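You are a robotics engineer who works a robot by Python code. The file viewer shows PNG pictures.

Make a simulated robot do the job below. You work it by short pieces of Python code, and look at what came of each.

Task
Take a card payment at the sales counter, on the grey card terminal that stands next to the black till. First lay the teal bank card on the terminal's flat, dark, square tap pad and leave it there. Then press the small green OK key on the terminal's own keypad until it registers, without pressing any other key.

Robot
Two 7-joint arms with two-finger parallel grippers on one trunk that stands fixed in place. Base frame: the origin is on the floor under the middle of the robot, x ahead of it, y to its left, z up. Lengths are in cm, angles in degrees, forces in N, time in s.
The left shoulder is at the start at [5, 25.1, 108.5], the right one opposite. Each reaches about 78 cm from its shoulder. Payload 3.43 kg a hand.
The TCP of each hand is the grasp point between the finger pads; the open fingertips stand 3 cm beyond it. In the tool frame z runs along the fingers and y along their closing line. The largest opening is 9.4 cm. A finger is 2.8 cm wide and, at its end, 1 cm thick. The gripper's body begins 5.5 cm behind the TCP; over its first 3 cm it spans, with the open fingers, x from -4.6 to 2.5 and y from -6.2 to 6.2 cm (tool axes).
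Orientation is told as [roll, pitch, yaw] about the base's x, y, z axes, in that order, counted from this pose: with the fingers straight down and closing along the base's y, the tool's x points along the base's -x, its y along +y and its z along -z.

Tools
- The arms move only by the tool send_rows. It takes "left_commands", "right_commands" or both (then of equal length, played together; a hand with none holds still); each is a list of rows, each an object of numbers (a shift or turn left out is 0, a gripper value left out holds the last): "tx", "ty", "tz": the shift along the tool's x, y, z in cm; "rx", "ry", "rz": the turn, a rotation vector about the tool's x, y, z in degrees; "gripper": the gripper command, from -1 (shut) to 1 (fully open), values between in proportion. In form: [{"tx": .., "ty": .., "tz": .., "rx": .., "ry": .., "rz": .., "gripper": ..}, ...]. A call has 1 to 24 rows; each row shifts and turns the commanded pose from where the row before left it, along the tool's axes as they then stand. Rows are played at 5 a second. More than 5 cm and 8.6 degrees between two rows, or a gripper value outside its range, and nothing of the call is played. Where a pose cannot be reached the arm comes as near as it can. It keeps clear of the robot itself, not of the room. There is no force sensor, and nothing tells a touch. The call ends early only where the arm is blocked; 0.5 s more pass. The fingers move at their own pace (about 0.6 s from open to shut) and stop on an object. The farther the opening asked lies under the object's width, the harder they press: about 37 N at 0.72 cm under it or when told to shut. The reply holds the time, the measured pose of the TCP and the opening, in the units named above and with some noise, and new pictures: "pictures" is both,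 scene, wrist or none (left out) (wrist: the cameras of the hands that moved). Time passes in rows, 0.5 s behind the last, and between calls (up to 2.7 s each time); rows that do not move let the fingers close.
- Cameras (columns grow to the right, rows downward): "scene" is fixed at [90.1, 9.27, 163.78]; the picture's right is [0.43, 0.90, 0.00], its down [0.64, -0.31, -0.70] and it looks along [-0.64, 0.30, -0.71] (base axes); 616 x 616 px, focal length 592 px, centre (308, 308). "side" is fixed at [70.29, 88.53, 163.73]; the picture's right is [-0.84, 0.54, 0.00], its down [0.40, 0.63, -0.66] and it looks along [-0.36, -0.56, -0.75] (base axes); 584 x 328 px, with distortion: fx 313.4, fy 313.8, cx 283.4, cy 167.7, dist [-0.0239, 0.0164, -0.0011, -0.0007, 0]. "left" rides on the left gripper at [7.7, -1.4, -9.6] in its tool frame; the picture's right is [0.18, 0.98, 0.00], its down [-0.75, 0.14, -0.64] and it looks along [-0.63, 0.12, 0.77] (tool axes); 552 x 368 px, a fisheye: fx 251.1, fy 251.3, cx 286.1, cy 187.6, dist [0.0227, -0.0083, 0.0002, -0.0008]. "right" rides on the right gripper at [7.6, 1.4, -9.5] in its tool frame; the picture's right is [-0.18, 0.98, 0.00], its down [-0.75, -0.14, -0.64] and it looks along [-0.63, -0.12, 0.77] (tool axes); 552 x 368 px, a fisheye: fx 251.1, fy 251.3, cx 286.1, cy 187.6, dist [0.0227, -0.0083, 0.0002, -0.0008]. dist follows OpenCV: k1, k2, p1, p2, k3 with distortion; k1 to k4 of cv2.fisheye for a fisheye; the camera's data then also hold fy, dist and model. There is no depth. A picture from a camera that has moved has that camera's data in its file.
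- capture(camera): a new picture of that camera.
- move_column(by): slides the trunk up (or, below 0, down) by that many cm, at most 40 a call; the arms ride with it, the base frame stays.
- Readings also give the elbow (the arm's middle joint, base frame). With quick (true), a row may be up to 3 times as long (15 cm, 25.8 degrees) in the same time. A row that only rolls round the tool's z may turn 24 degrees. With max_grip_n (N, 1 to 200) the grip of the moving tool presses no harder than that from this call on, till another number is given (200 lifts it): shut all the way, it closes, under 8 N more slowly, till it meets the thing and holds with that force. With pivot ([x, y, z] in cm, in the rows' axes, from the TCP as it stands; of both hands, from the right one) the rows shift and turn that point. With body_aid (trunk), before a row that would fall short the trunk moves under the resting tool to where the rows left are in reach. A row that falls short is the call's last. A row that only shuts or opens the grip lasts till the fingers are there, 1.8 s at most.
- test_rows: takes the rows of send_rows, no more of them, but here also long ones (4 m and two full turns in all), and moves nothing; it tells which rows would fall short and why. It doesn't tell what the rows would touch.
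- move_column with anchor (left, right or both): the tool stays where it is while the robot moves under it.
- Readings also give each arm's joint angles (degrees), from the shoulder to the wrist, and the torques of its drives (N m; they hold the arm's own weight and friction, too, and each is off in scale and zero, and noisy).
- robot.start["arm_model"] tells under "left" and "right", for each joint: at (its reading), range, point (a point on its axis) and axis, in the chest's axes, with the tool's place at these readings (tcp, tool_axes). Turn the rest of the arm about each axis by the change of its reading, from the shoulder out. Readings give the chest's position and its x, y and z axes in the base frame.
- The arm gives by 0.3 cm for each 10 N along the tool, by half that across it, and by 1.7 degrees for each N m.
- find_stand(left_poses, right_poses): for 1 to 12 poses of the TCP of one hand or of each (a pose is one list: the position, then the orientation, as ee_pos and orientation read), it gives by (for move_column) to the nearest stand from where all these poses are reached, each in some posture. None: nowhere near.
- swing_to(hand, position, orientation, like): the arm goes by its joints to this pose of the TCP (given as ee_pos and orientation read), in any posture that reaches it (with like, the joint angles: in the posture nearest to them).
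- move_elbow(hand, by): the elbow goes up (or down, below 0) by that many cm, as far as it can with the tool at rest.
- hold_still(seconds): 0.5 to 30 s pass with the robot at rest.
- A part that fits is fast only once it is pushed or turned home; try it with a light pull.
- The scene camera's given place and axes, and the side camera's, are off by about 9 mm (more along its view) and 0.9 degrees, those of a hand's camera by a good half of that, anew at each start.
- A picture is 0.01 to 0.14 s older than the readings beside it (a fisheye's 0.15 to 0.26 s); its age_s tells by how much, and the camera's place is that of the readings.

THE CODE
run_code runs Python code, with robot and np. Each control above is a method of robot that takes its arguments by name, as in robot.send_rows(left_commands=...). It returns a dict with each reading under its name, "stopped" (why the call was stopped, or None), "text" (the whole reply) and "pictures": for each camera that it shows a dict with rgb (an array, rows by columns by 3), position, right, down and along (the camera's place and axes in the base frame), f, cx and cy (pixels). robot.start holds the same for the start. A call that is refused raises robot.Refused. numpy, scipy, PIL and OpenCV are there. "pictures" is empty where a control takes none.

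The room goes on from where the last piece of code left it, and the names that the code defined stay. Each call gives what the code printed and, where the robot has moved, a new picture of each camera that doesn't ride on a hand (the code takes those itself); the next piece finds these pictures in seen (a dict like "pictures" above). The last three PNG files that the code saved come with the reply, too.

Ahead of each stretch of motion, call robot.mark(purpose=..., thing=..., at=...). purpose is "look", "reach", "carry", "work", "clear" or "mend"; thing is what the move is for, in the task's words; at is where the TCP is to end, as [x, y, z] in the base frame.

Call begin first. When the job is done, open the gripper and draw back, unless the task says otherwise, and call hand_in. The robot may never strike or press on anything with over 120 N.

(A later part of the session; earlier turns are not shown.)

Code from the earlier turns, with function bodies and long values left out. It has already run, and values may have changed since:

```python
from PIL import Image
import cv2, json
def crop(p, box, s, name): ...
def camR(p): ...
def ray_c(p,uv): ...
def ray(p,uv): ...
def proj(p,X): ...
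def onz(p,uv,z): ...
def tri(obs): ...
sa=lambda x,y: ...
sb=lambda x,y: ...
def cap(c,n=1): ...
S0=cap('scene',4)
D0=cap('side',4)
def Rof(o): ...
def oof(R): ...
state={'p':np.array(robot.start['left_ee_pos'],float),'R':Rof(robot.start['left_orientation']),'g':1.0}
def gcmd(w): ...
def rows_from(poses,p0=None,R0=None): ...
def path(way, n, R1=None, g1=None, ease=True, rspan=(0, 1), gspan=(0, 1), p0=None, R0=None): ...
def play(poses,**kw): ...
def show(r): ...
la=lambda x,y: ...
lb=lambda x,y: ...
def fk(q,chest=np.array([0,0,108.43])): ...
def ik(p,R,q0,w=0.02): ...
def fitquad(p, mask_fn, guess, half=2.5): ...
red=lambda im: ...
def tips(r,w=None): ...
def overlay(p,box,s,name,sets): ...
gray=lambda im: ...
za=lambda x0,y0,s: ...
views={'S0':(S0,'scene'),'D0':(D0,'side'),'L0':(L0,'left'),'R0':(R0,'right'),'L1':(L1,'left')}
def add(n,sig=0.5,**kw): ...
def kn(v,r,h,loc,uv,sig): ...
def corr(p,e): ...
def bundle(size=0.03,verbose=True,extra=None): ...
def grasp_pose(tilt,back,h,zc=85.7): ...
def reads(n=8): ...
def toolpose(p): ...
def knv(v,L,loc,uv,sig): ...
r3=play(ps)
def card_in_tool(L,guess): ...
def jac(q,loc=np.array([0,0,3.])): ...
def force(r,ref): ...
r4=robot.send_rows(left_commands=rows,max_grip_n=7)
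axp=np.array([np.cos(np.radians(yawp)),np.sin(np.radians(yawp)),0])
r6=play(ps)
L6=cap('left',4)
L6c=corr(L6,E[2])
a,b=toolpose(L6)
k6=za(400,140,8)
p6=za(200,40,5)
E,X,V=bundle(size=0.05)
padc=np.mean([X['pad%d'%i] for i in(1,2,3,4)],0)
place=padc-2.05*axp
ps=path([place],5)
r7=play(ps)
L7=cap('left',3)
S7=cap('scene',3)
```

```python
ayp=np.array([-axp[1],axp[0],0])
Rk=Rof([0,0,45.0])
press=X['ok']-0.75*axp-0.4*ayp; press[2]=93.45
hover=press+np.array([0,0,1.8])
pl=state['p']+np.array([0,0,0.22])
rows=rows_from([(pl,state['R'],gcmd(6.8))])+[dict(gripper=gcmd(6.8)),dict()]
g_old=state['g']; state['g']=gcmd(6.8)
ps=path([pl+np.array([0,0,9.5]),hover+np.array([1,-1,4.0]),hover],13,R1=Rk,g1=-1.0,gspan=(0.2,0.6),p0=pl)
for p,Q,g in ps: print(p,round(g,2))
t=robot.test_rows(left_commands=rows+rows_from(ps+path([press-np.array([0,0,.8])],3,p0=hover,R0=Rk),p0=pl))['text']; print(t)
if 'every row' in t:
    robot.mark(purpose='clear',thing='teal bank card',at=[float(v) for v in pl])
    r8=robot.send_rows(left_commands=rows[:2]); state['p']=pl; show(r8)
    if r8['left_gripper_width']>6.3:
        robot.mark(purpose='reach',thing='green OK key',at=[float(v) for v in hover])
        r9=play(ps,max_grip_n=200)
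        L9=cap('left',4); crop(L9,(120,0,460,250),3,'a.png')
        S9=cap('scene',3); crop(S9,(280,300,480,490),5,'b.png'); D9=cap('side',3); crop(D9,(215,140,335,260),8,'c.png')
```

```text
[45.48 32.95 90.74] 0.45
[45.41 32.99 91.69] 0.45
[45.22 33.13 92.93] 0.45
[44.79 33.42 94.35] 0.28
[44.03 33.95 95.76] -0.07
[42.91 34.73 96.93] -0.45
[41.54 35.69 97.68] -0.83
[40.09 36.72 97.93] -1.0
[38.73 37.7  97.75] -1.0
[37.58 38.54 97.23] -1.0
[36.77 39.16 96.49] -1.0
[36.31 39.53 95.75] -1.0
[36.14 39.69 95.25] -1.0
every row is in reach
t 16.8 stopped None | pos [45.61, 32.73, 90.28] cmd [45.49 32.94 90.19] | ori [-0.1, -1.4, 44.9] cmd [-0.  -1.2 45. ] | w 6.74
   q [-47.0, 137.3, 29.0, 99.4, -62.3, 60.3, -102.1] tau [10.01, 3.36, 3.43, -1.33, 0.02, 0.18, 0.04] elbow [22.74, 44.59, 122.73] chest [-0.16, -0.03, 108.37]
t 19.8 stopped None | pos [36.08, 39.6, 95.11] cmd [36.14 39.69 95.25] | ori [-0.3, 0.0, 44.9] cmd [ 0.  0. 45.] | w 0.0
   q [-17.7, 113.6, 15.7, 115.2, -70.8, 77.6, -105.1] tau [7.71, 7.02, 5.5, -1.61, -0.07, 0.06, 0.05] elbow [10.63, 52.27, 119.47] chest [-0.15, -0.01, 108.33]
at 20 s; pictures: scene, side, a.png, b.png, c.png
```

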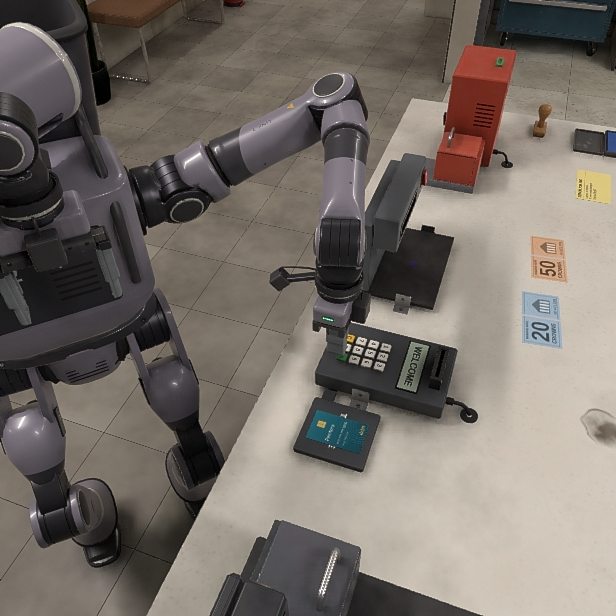

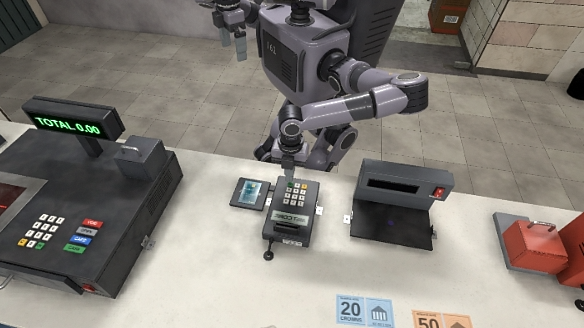

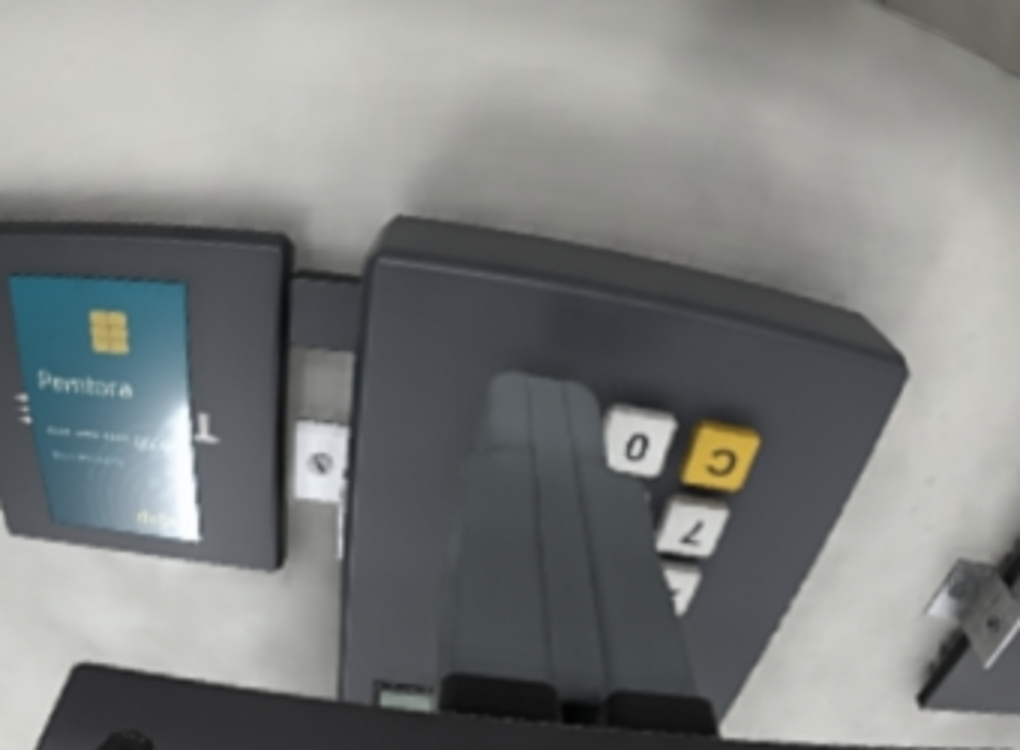

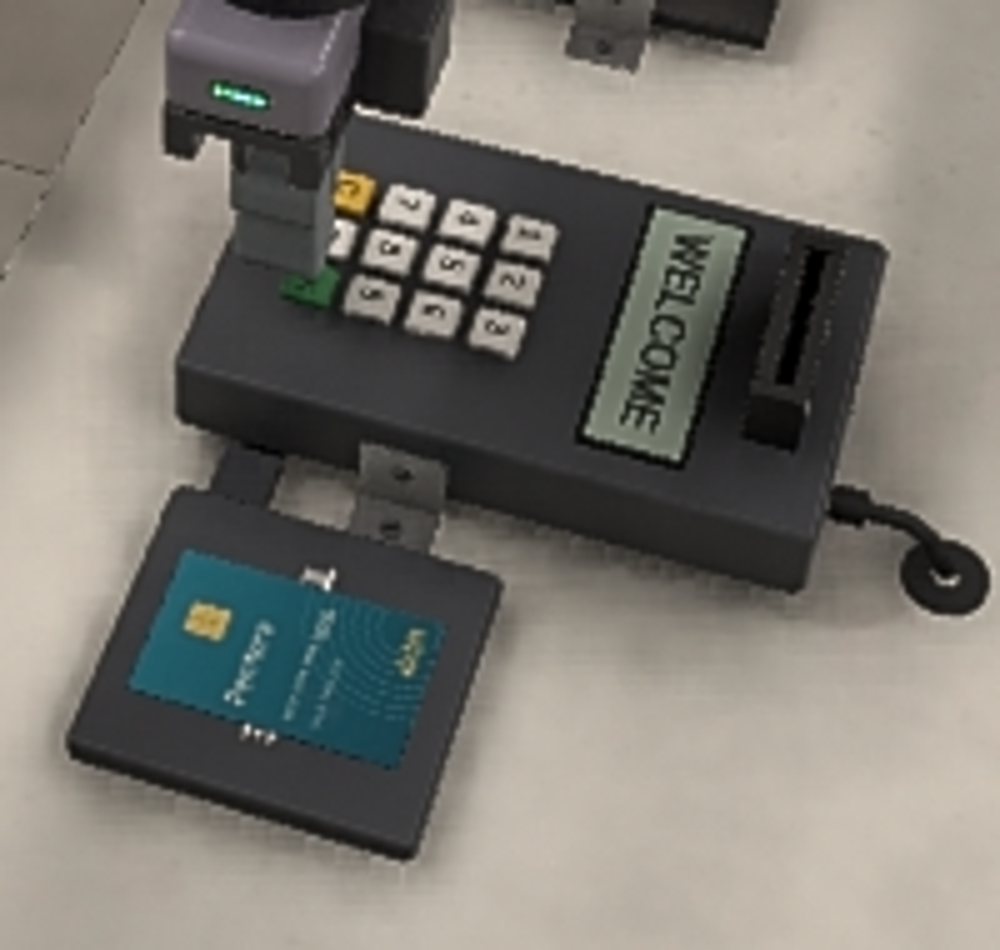

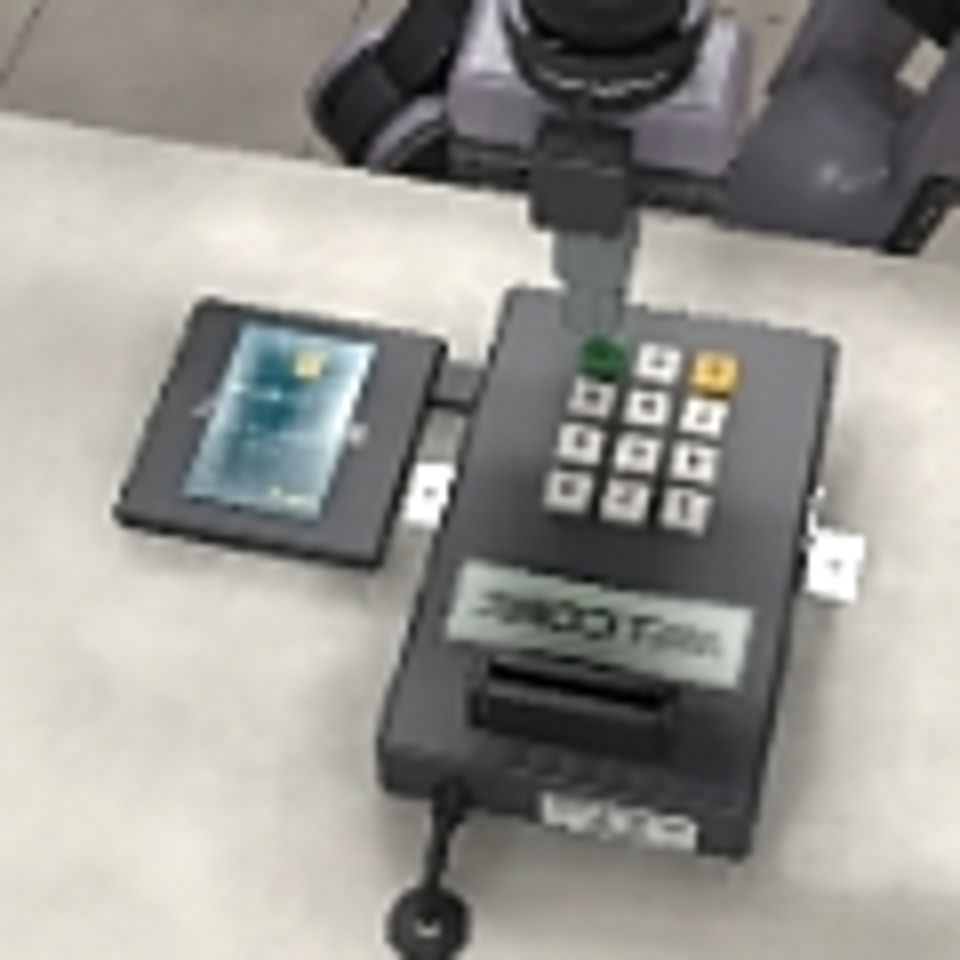

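```python
views['L9']=(L9,'left'); k9=za(120,0,3)
add('k0',0.6,L9=k9(637,447)); add('C',0.6,L9=k9(721,461))
knv('L9',L9,[1.35,0,3],k9(546,378),0.8)
E,X,V=bundle(size=0.05,verbose=False)
a,b=toolpose(L9); print(a,oof(b), fk(np.array(r9['left_joint angles']),np.array(r9['chest position']))[0])
for k in('ok','k0','k9','C'): print(k,X[k],'tool',b.T@(X[k]-a))
foot=np.array([a+b@np.array([x,y,3]) for x,y in((1.4,1),(1.4,-1),(-1.4,-1),(-1.4,1))]); foot2=foot.copy(); foot2[:,2]=X['ok'][2]
overlay(S9,(315,325,385,380),14,'a.png',[(proj(V['S0'],foot),(255,255,0)),(proj(V['S0'],foot2),(255,0,0))])
overlay(D9,(275,170,315,210),20,'b.png',[(proj(V['D0'],foot),(255,255,0)),(proj(V['D0'],foot2),(255,0,0))])
overlay(L9,(260,100,390,210),8,'c.png',[(proj(V['L9'],foot),(255,255,0)),(proj(V['L9'],foot2),(255,0,0)),(proj(V['L9'],[X[k] for k in('ok','k0','k9','C')]),(0,120,255))])
```

```text
[36.19 39.74 95.18] [-0.03 -0.15 44.97] [35.91 39.64 95.06]
ok [36.39 40.53 90.25] tool [-0.68  0.42  4.93]
k0 [34.88 42.1  90.24] tool [-0.73  2.6   4.94]
k9 [37.89 42.03 90.25] tool [-2.8   0.42  4.94]
C [33.41 43.57 90.25] tool [-0.72  4.68  4.93]
at 20 s; pictures: a.png, b.png, c.png
```

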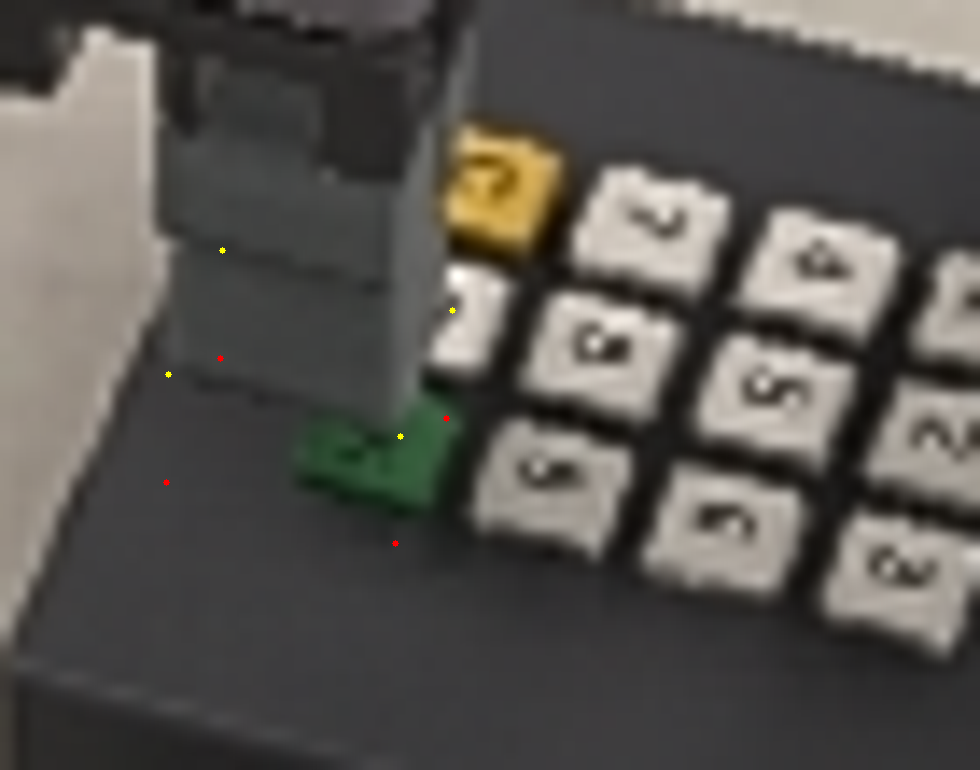

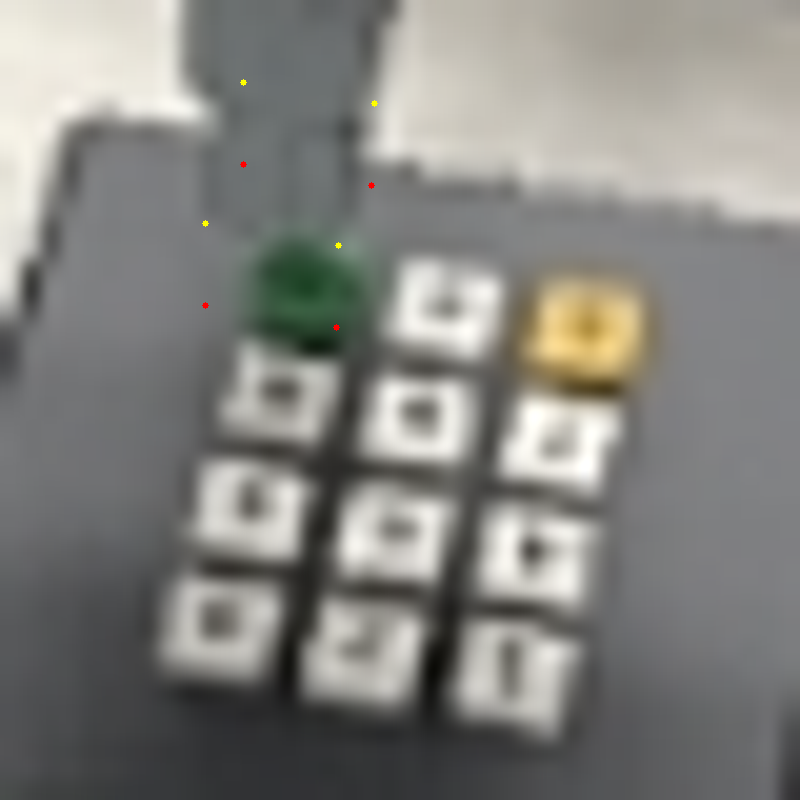

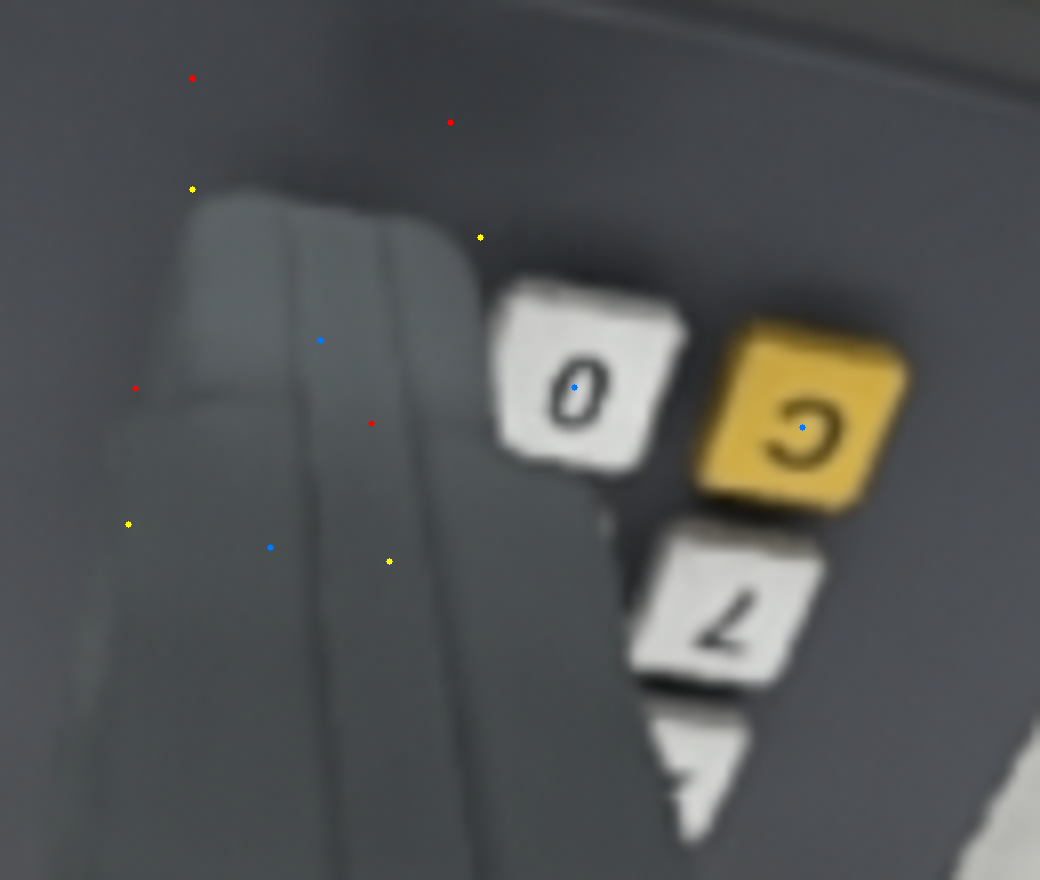

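```python
tgt=state['p'].copy(); tgt[2]=92.85
robot.mark(purpose='work',thing='green OK key',at=[float(v) for v in tgt])
ps=[(np.r_[tgt[:2],z],state['R'],None) for z in (94.8,94.2,93.7,93.35,93.05,92.85)]
r10=play(ps); force(r10,r9)
L10=cap('left',4); crop(L10,(230,80,430,250),5,'a.png')
S10=cap('scene',3); crop(S10,(305,310,465,430),7,'b.png'); D10=cap('side',3); crop(D10,(255,165,330,255),10,'c.png')
```

```text
t 21.1 stopped None | pos [36.22, 39.64, 93.31] cmd [36.14 39.69 92.85] | ori [-0.1, -0.3, 44.8] cmd [ 0.  0. 45.] | w 0.0
   q [-20.5, 113.3, 15.0, 115.8, -73.1, 74.5, -104.4] tau [3.41, 6.15, 3.15, -0.65, -0.03, -0.66, 0.04] elbow [11.11, 52.23, 118.74] chest [-0.03, -0.09, 108.35]
dtau [-4.3  -0.87 -2.35  0.96  0.04 -0.72 -0.01] F on tip [-2.67  1.65 13.19] resid [-0.68  0.9   0.34  0.    0.02 -0.04 -0.01] | unit z [-0.31 -0.14 -0.27  0.09  0.    0.    0.  ]
at 21 s; pictures: scene, side, a.png, b.png, c.png
```

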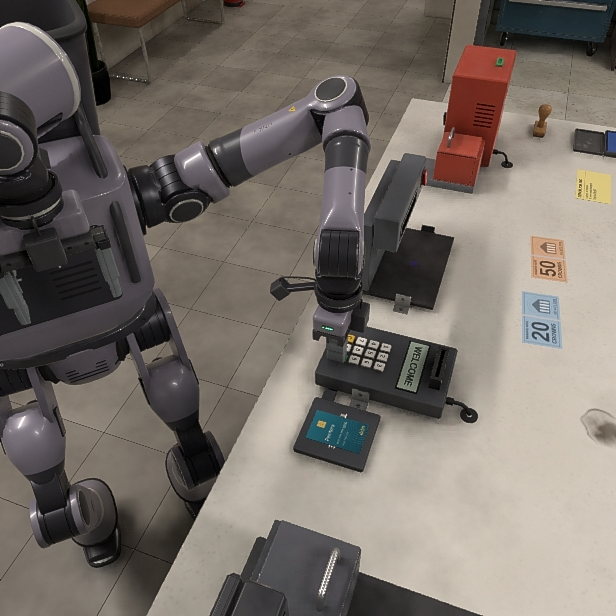

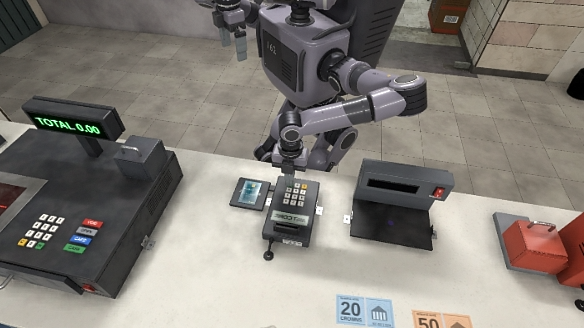

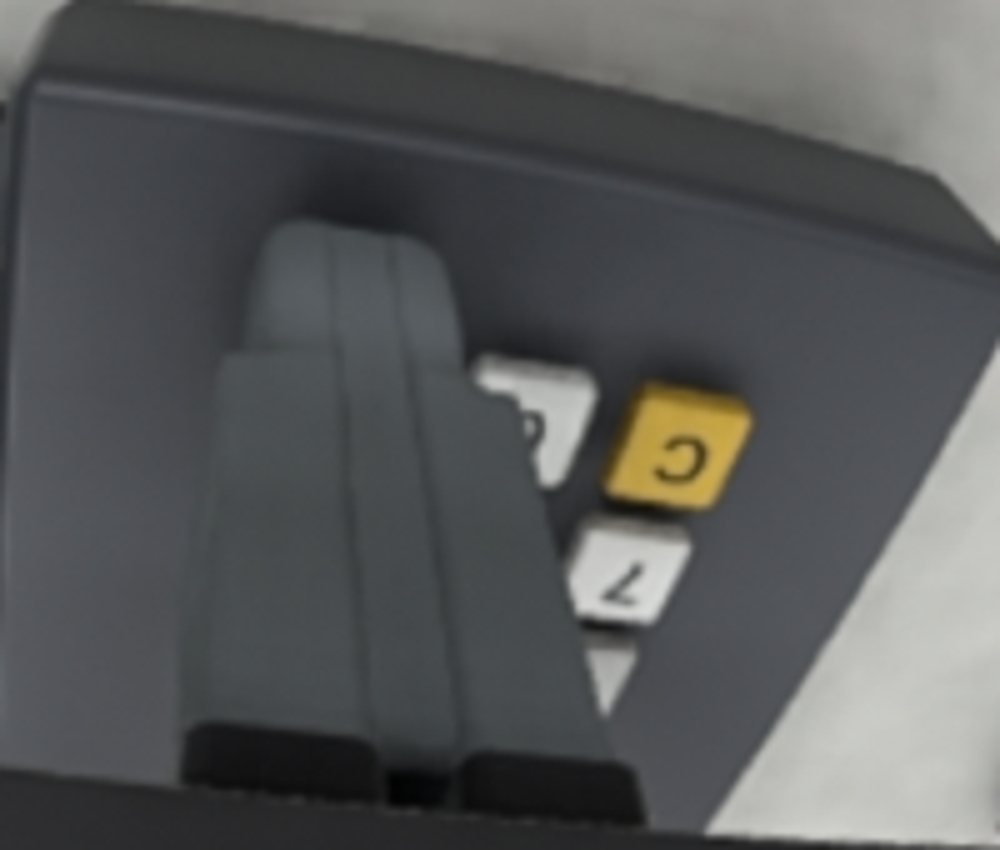

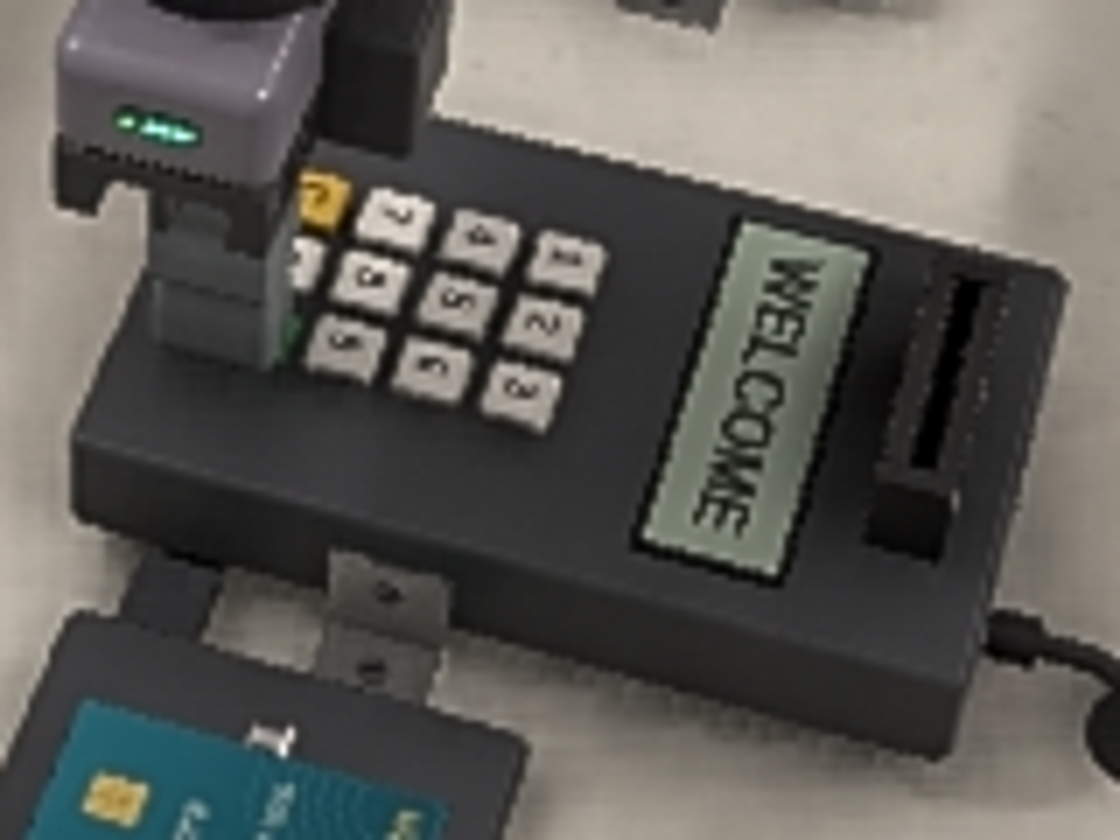

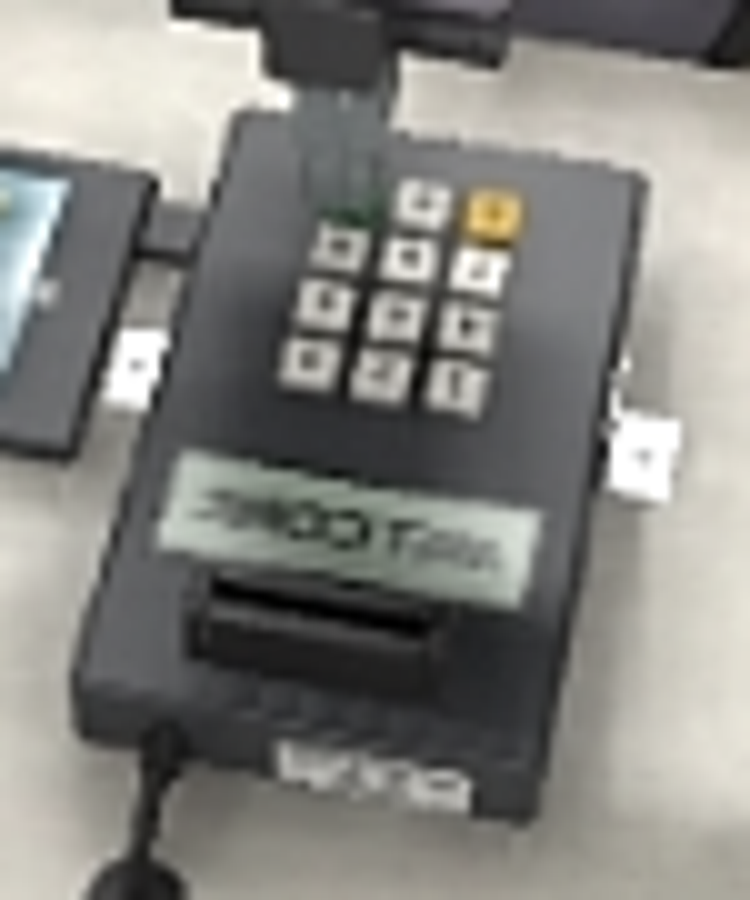

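```python
S10=cap('scene',10); D10=cap('side',10); L10=cap('left',8)
im=Image.new('RGB',(1440,960))
for i,p in enumerate((S0,S9,S10)): im.paste(Image.fromarray(p['rgb']).crop((330,340,360,370)).point(lambda v:min(255,int(255*(v/255)**0.7))).resize((480,480),Image.BICUBIC),(i*480,0))
for i,p in enumerate((D0,D9,D10)): im.paste(Image.fromarray(p['rgb']).crop((281,176,301,196)).resize((480,480),Image.BICUBIC),(i*480,480))
im.save('a.png')
for p in (S0,S9,S10):
    g=p['rgb'][349:365,334:352].astype(int); print((g[...,1]-(g[...,0]+g[...,2])//2).clip(0,99)); print()
yel=lambda im:im[...,0]-im[...,2]
k10=za(230,80,5)
cC10=fitquad(L10,yel,[k10(650,385),k10(755,405),k10(710,512),k10(602,495)]); cC9=fitquad(L9,yel,[za(260,100,8)(*u) for u in((750,325),(912,355),(858,512),(695,490))])
for L,cq in((L9,cC9),(L10,cC10)):
    a,b=toolpose(L); Lc=corr(L,E[2]); print(a,oof(b),cq.mean(0),proj(Lc,X['C']))
a,B,_=fk(np.array(r10['left_joint angles']),np.array(r10['chest position'])); print(a)
for r in (r3,r4,r7,r8,r10): print(r['left_ee_pos'][2], fk(np.array(r['left_joint angles']),np.array(r['chest position']))[0][2])
```

```text
[[ 0  0  0  0  0  0  1  2  2  2  2  1  0  1  2  1  1  0]
 [ 0  0  0  0  2  4  5  6  4  3  2  2  1  1  1  1  0  1]
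 [ 0  0  0  4 12 18 20 18 13  9  8  7  5  3  0  0  1  1]
 [ 0  0  2 12 26 38 39 34 27 22 22 20 13  5  2  0  1  0]
 [ 0  0  5 21 40 51 51 44 39 36 39 39 29 15  5  1  0  1]
 [ 0  2 11 29 47 56 52 46 43 46 51 52 42 24  8  1  0  1]
 [ 0  5 19 39 54 57 51 43 41 48 55 57 45 26 10  2  0  1]
 [ 0 10 26 46 57 57 50 42 42 50 57 55 41 21  7  2  0  0]
 [ 2 12 31 49 55 55 51 47 49 54 58 50 33 15  5  1  1  1]
 [ 1 12 27 41 47 50 51 52 54 57 56 44 26 10  2  1  0  2]
 [ 0  6 15 24 31 37 41 46 48 52 49 37 20  6  1  1  1  1]
 [ 0  1  5  9 13 18 24 28 33 37 34 26 13  4  1  1  2  0]
 [ 0  0  0  1  3  6  8 11 15 18 18 13  6  2  2  1  1  1]
 [ 0  0  0  0  0  0  2  2  4  5  6  4  2  1  1  1  1  1]
 [ 0  0  0  0  0  0  0  0  0  0  1  0  0  1  1  1  0  0]
 [ 0  0  0  0  0  0  0  0  0  0  0  0  1  0  0  0  0  0]]

[[ 1  1  1  1  2  2  2  2  2  1  1  1  1  0  1  0  1  1]
 [ 1  1  2  2  1  1  2  1  1  1  1  1  1  1  0  1  1  1]
 [ 1  1  1  1  1  1  1  1  2  1  3  3  2  0  0  1  0  1]
 [ 1  0  1  1  2  1  2  2  2  3  6  9  8  3  1  0  1  1]
 [ 0  0  0  3  3  3  3  2  4  7 14 19 18 10  4  0  0  1]
 [ 0  0  3  7 10  9  7  5  6 13 23 31 28 17  7  1  0  0]
 [ 0  2  8 17 20 19 16 12 13 20 30 36 32 20  8  2  0  0]
 [ 0  5 14 23 28 27 23 19 21 27 34 37 30 18  7  2  1  1]
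 [ 1  6 17 27 30 30 28 28 30 33 37 35 26 13  5  3  1  2]
 [ 1  6 15 23 27 29 30 31 33 36 36 32 20 10  4  2  3  1]
 [ 1  3 10 15 19 23 27 29 32 35 34 28 16  6  3  2  2  2]
 [ 0  2  3  6  8 12 16 20 22 26 27 22 12  4  2  2  2  2]
 [ 0  0  0  1  3  4  6  8 11 14 15 12  7  2  2  2  2  2]
 [ 0  0  0  0  0  0  1  2  3  4  6  4  3  2  2  1  1  1]
 [ 0  0  0  0  0  0  0  0  1  1  1  2  2  2  1  1  0  0]
 [ 0  0  0  0  0  0  0  0  0  0  0  1  1  1  1  1  1  0]]

[[ 1  1  0  1  2  2  2  2  1  1  1  2  1  2  2  1  0  0]
 [ 1  1  0  1  2  1  2  2  2  1  1  1  1  3  2  1  1  2]
 [ 1  1  0  1  1  2  1  2  2  1  2  2  2  3  2  2  1  1]
 [ 1  1  1  1  2  1  1  1  2  2  2  2  2  2  1  1  0  1]
 [ 1  1  1  1  2  1  0  1  2  2  2  2  2  2  1  0  0  0]
 [ 2  1  1  1  0  1  0  2  2  2  2  4  6  6  2  0  0  1]
 [ 1  2  1  0  0  1  2  1  2  2  3  7 13 12  6  2  0  1]
 [ 1  1  1  0  0  1  2  1  1  2  4 10 17 17  9  2  1  0]
 [ 1  1  1  1  1  1  2  1  2  2  5 12 18 15  8  3  1  1]
 [ 1  0  1  1  1  1  2  2  2  3  7 13 16 12  5  2  2  1]
 [ 1  1  1  1  1  1  1  1  2  4  8 14 13  7  3  2  2  1]
 [ 1  0  0  1  1  0  0  0  2  3 10 13  9  4  2  2  3  1]
 [ 0  1  1  0  1  1  1  1  1  4  9 10  7  3  1  2  1  1]
 [ 0  0  0  0  1  1  1  1  1  3  6  6  3  1  0  1  1  1]
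 [ 0  0  0  0  0  0  1  1  1  1  2  3  2  1  0  1  1  1]
 [ 0  0  0  0  0  1  1  0  1  1  1  1  1  0  1  1  0  0]]

[36.19 39.74 95.18] [-0.03 -0.15 44.97] [359.69 151.9 ] [[359.04 152.5 ]]
[36.33 39.76 93.26] [-0.02 -0.37 44.92] [365.29 169.17] [[368.12 167.7 ]]
[36.12 39.58 93.06]
88.97 88.89957845852734
88.97 88.92535416266944
90.18 90.12256824959665
90.28 90.14795273319245
93.31 93.06404896607492
at 21 s; pictures: a.png
```

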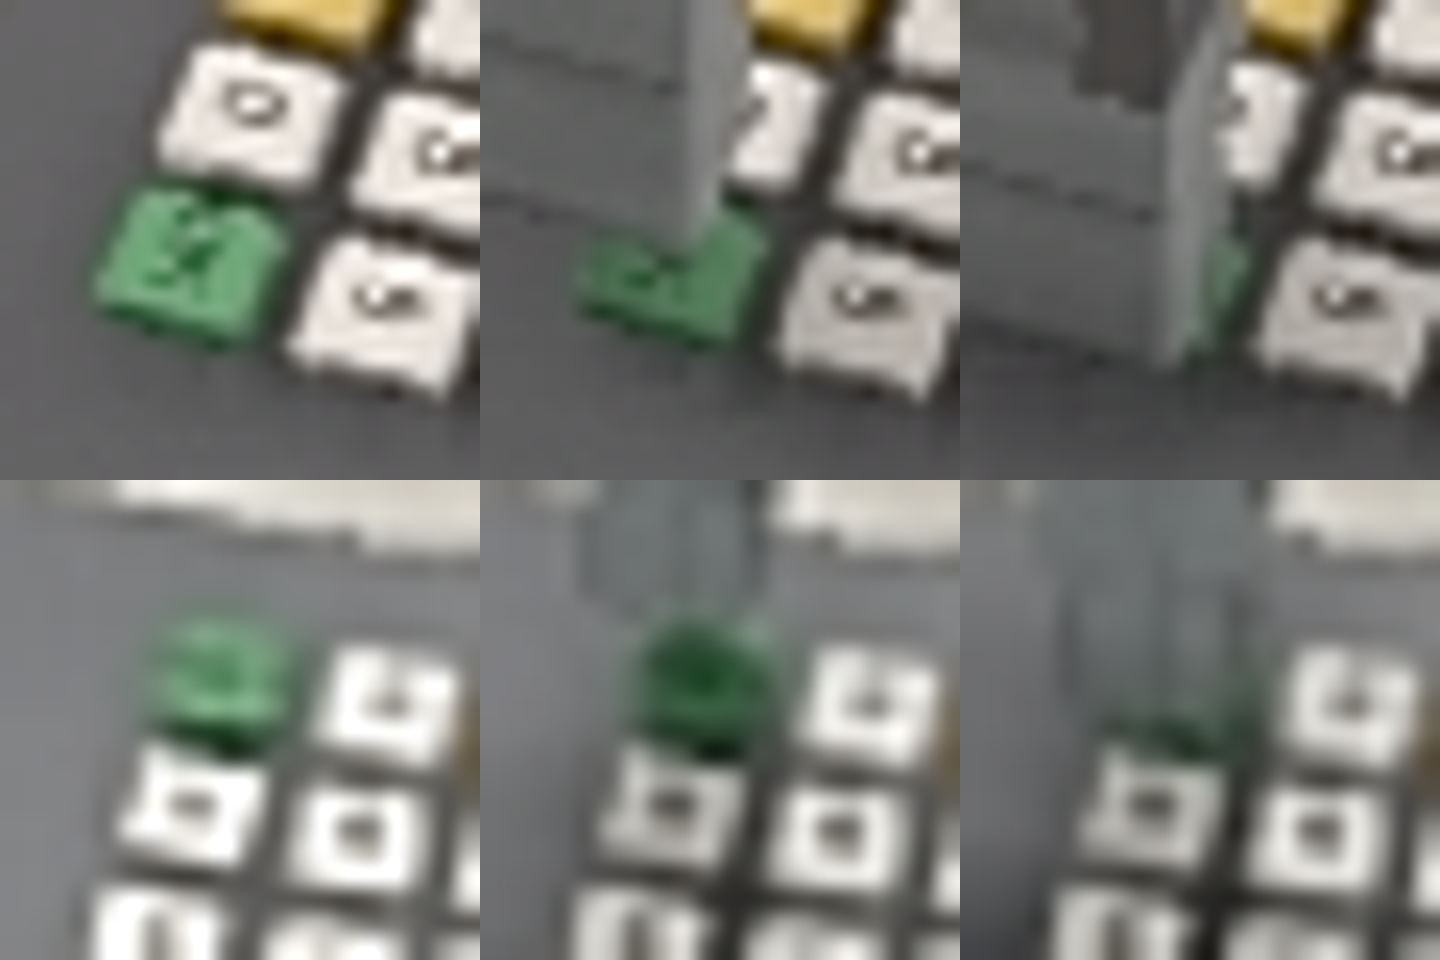

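```python
tgt=state['p']+np.array([0,0,-0.2])
robot.mark(purpose='work',thing='green OK key',at=[float(v) for v in tgt])
r11=play([(tgt,state['R'],None)]); force(r11,r9)
L11=cap('left',8); S11=cap('scene',8)
cC11=fitquad(L11,yel,cC10); print(cC10.mean(0),cC11.mean(0)); a,b=toolpose(L11); print(a,oof(b),fk(np.array(r11['left_joint angles']),np.array(r11['chest position']))[0])
im=Image.new('RGB',(1440,480))
for i,p in enumerate((S9,S10,S11)): im.paste(Image.fromarray(p['rgb']).crop((330,340,360,370)).point(lambda v:min(255,int(255*(v/255)**0.7))).resize((480,480),Image.BICUBIC),(i*480,0))
im.save('a.png'); crop(S11,(305,310,465,430),7,'b.png')
g=S11['rgb'][349:365,334:352].astype(int); print((g[...,1]-(g[...,0]+g[...,2])//2).clip(0,99))
```

```text
t 21.6 stopped None | pos [36.21, 39.63, 93.31] cmd [36.14 39.69 92.65] | ori [0.0, -0.3, 44.8] cmd [ 0.  0. 45.] | w 0.0
   q [-20.5, 113.4, 15.0, 115.8, -73.2, 74.5, -104.3] tau [2.1, 5.68, 2.17, -0.4, -0.06, -0.94, 0.05] elbow [11.11, 52.23, 118.74] chest [-0.05, -0.11, 108.34]
dtau [-5.61 -1.34 -3.33  1.21  0.01 -1.    0.  ] F on tip [-3.74  1.93 17.87] resid [-0.72  1.03  0.32  0.01  0.04 -0.08  0.  ] | unit z [-0.31 -0.14 -0.27  0.09  0.    0.    0.  ]
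[365.29 169.17] [365.27 169.24]
[36.28 39.72 93.24] [-0.03 -0.52 44.98] [36.12 39.59 93.08]
[[ 1  1  1  2  1  1  1  2  2  2  2  1  2  1  2  2  1  0]
 [ 1  1  2  1  2  1  1  2  1  2  2  1  2  2  1  1  0  1]
 [ 1  2  1  1  2  1  1  2  1  1  1  1  3  2  1  1  1  1]
 [ 2  1  1  2  2  2  1  1  2  2  1  1  2  2  1  1  1  1]
 [ 1  1  1  1  2  1  1  1  1  1  2  2  3  2  1  0  0  0]
 [ 1  1  1  2  1  1  1  1  1  1  1  4  6  6  3  1  0  1]
 [ 1  1  1  2  1  1  1  2  2  2  2  7 13 12  6  2  0  1]
 [ 1  1  1  2  1  1  1  1  2  2  3 10 17 16  8  3  1  1]
 [ 2  1  1  1  1  0  1  2  2  2  5 13 18 15  7  2  1  1]
 [ 0  0  1  1  1  1  0  1  1  2  6 13 16 11  5  2  2  1]
 [ 0  0  0  1  2  1  2  1  2  3  7 13 12  7  3  2  2  1]
 [ 0  0  0  1  1  1  1  1  2  4  8 12  9  4  2  2  2  1]
 [ 0  0  0  1  1  0  1  2  2  4  9 11  7  3  2  1  1  2]
 [ 0  0  0  0  0  1  1  1  1  3  6  7  4  1  0  1  1  1]
 [ 0  0  0  0  1  1  1  0  1  2  3  3  2  1  1  0  1  1]
 [ 0  0  0  0  0  1  0  1  0  1  1  2  1  0  1  1  1  0]]
at 22 s; pictures: scene, side, a.png, b.png
```

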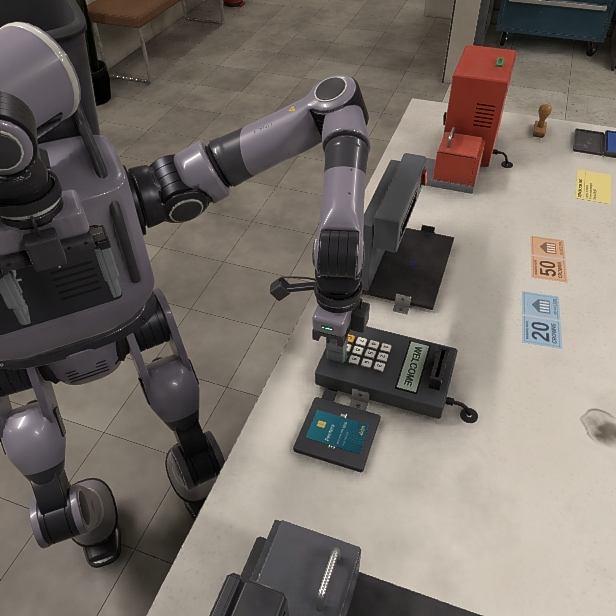

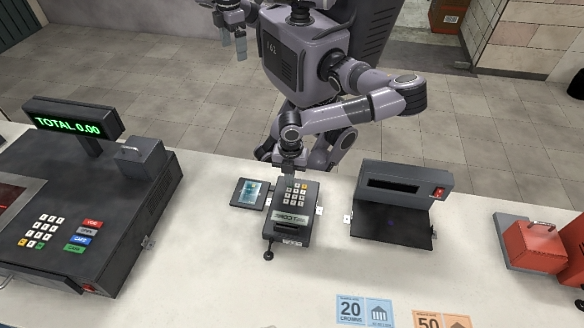

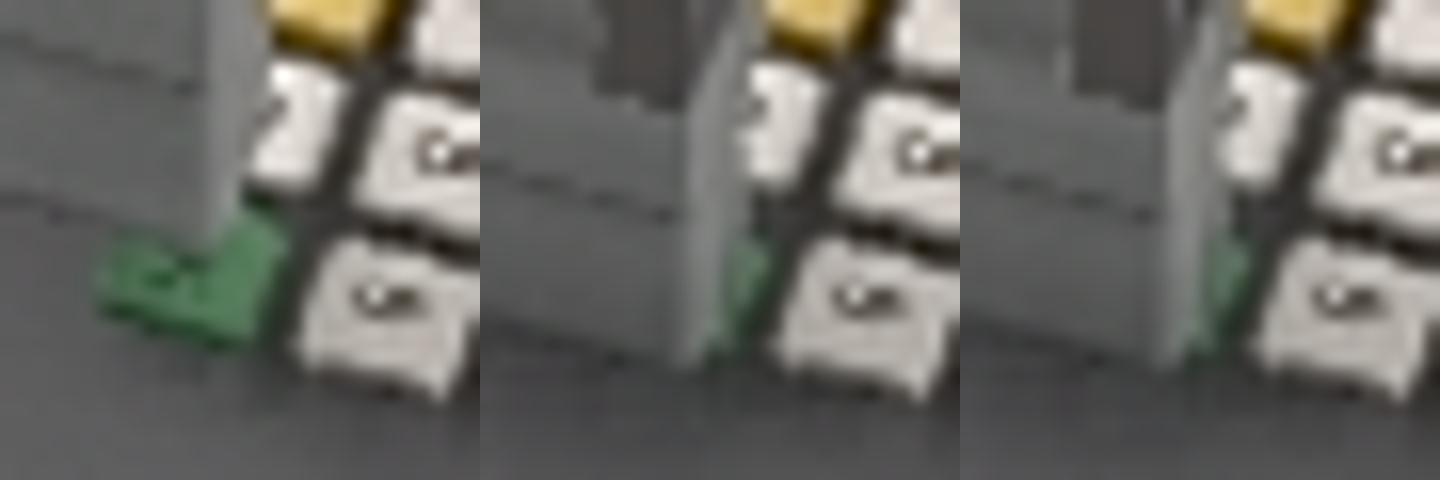

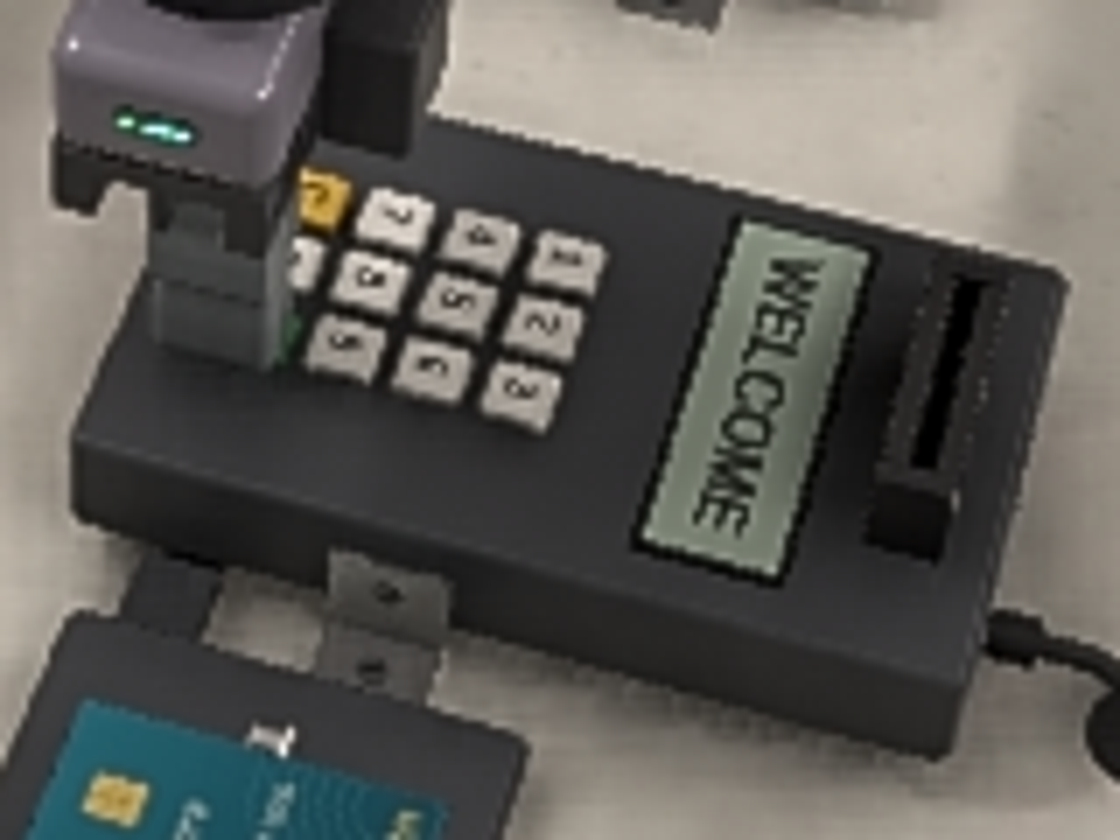

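```python
def gam(p,box,s,g=0.6): 
    im=Image.fromarray(p['rgb']).crop(box).point(lambda v:min(255,int(255*(v/255)**g))); return np.array(im.resize((im.width*s,im.height*s),Image.BICUBIC))
def draw(im,p,box,s,P,col):
    uv=(proj(p,P)+.5-np.array(box[:2]))*s; cv2.polylines(im,[uv.round().astype(np.int32)],True,col,1,cv2.LINE_AA)
def sq(c,h,dz): return np.array([c+a*h*axp+b*h*ayp+np.array([0,0,dz]) for a,b in((1,1),(1,-1),(-1,-1),(-1,1))])
out=[]
for L,box,key in((V['L6'],(440,150,510,210),'k9'),(V['L9'],(310,125,380,185),'C')):
    im=gam(L,box,10); out.append(im.copy())
    for k in ('k9','C','k0','ok'):
        draw(im,L,box,10,sq(X[k],.85,0),(255,0,0)); draw(im,L,box,10,sq(X[k],.85,-.5),(0,0,255))
    out.append(im)
Image.fromarray(np.vstack([np.hstack(out[:2]),np.hstack(out[2:])])).save('a.png')
Image.fromarray(np.hstack([gam(L,(400,110,470,170),10) for L in (L6,)]+[gam(L7,(425,115,495,175),10)])).save('b.png')
Image.fromarray(np.hstack([gam(L9,(225,60,295,120),10),gam(L11,(215,70,285,130),10)])).save('c.png')
```

```text
at 22 s; pictures: a.png, b.png, c.png
```

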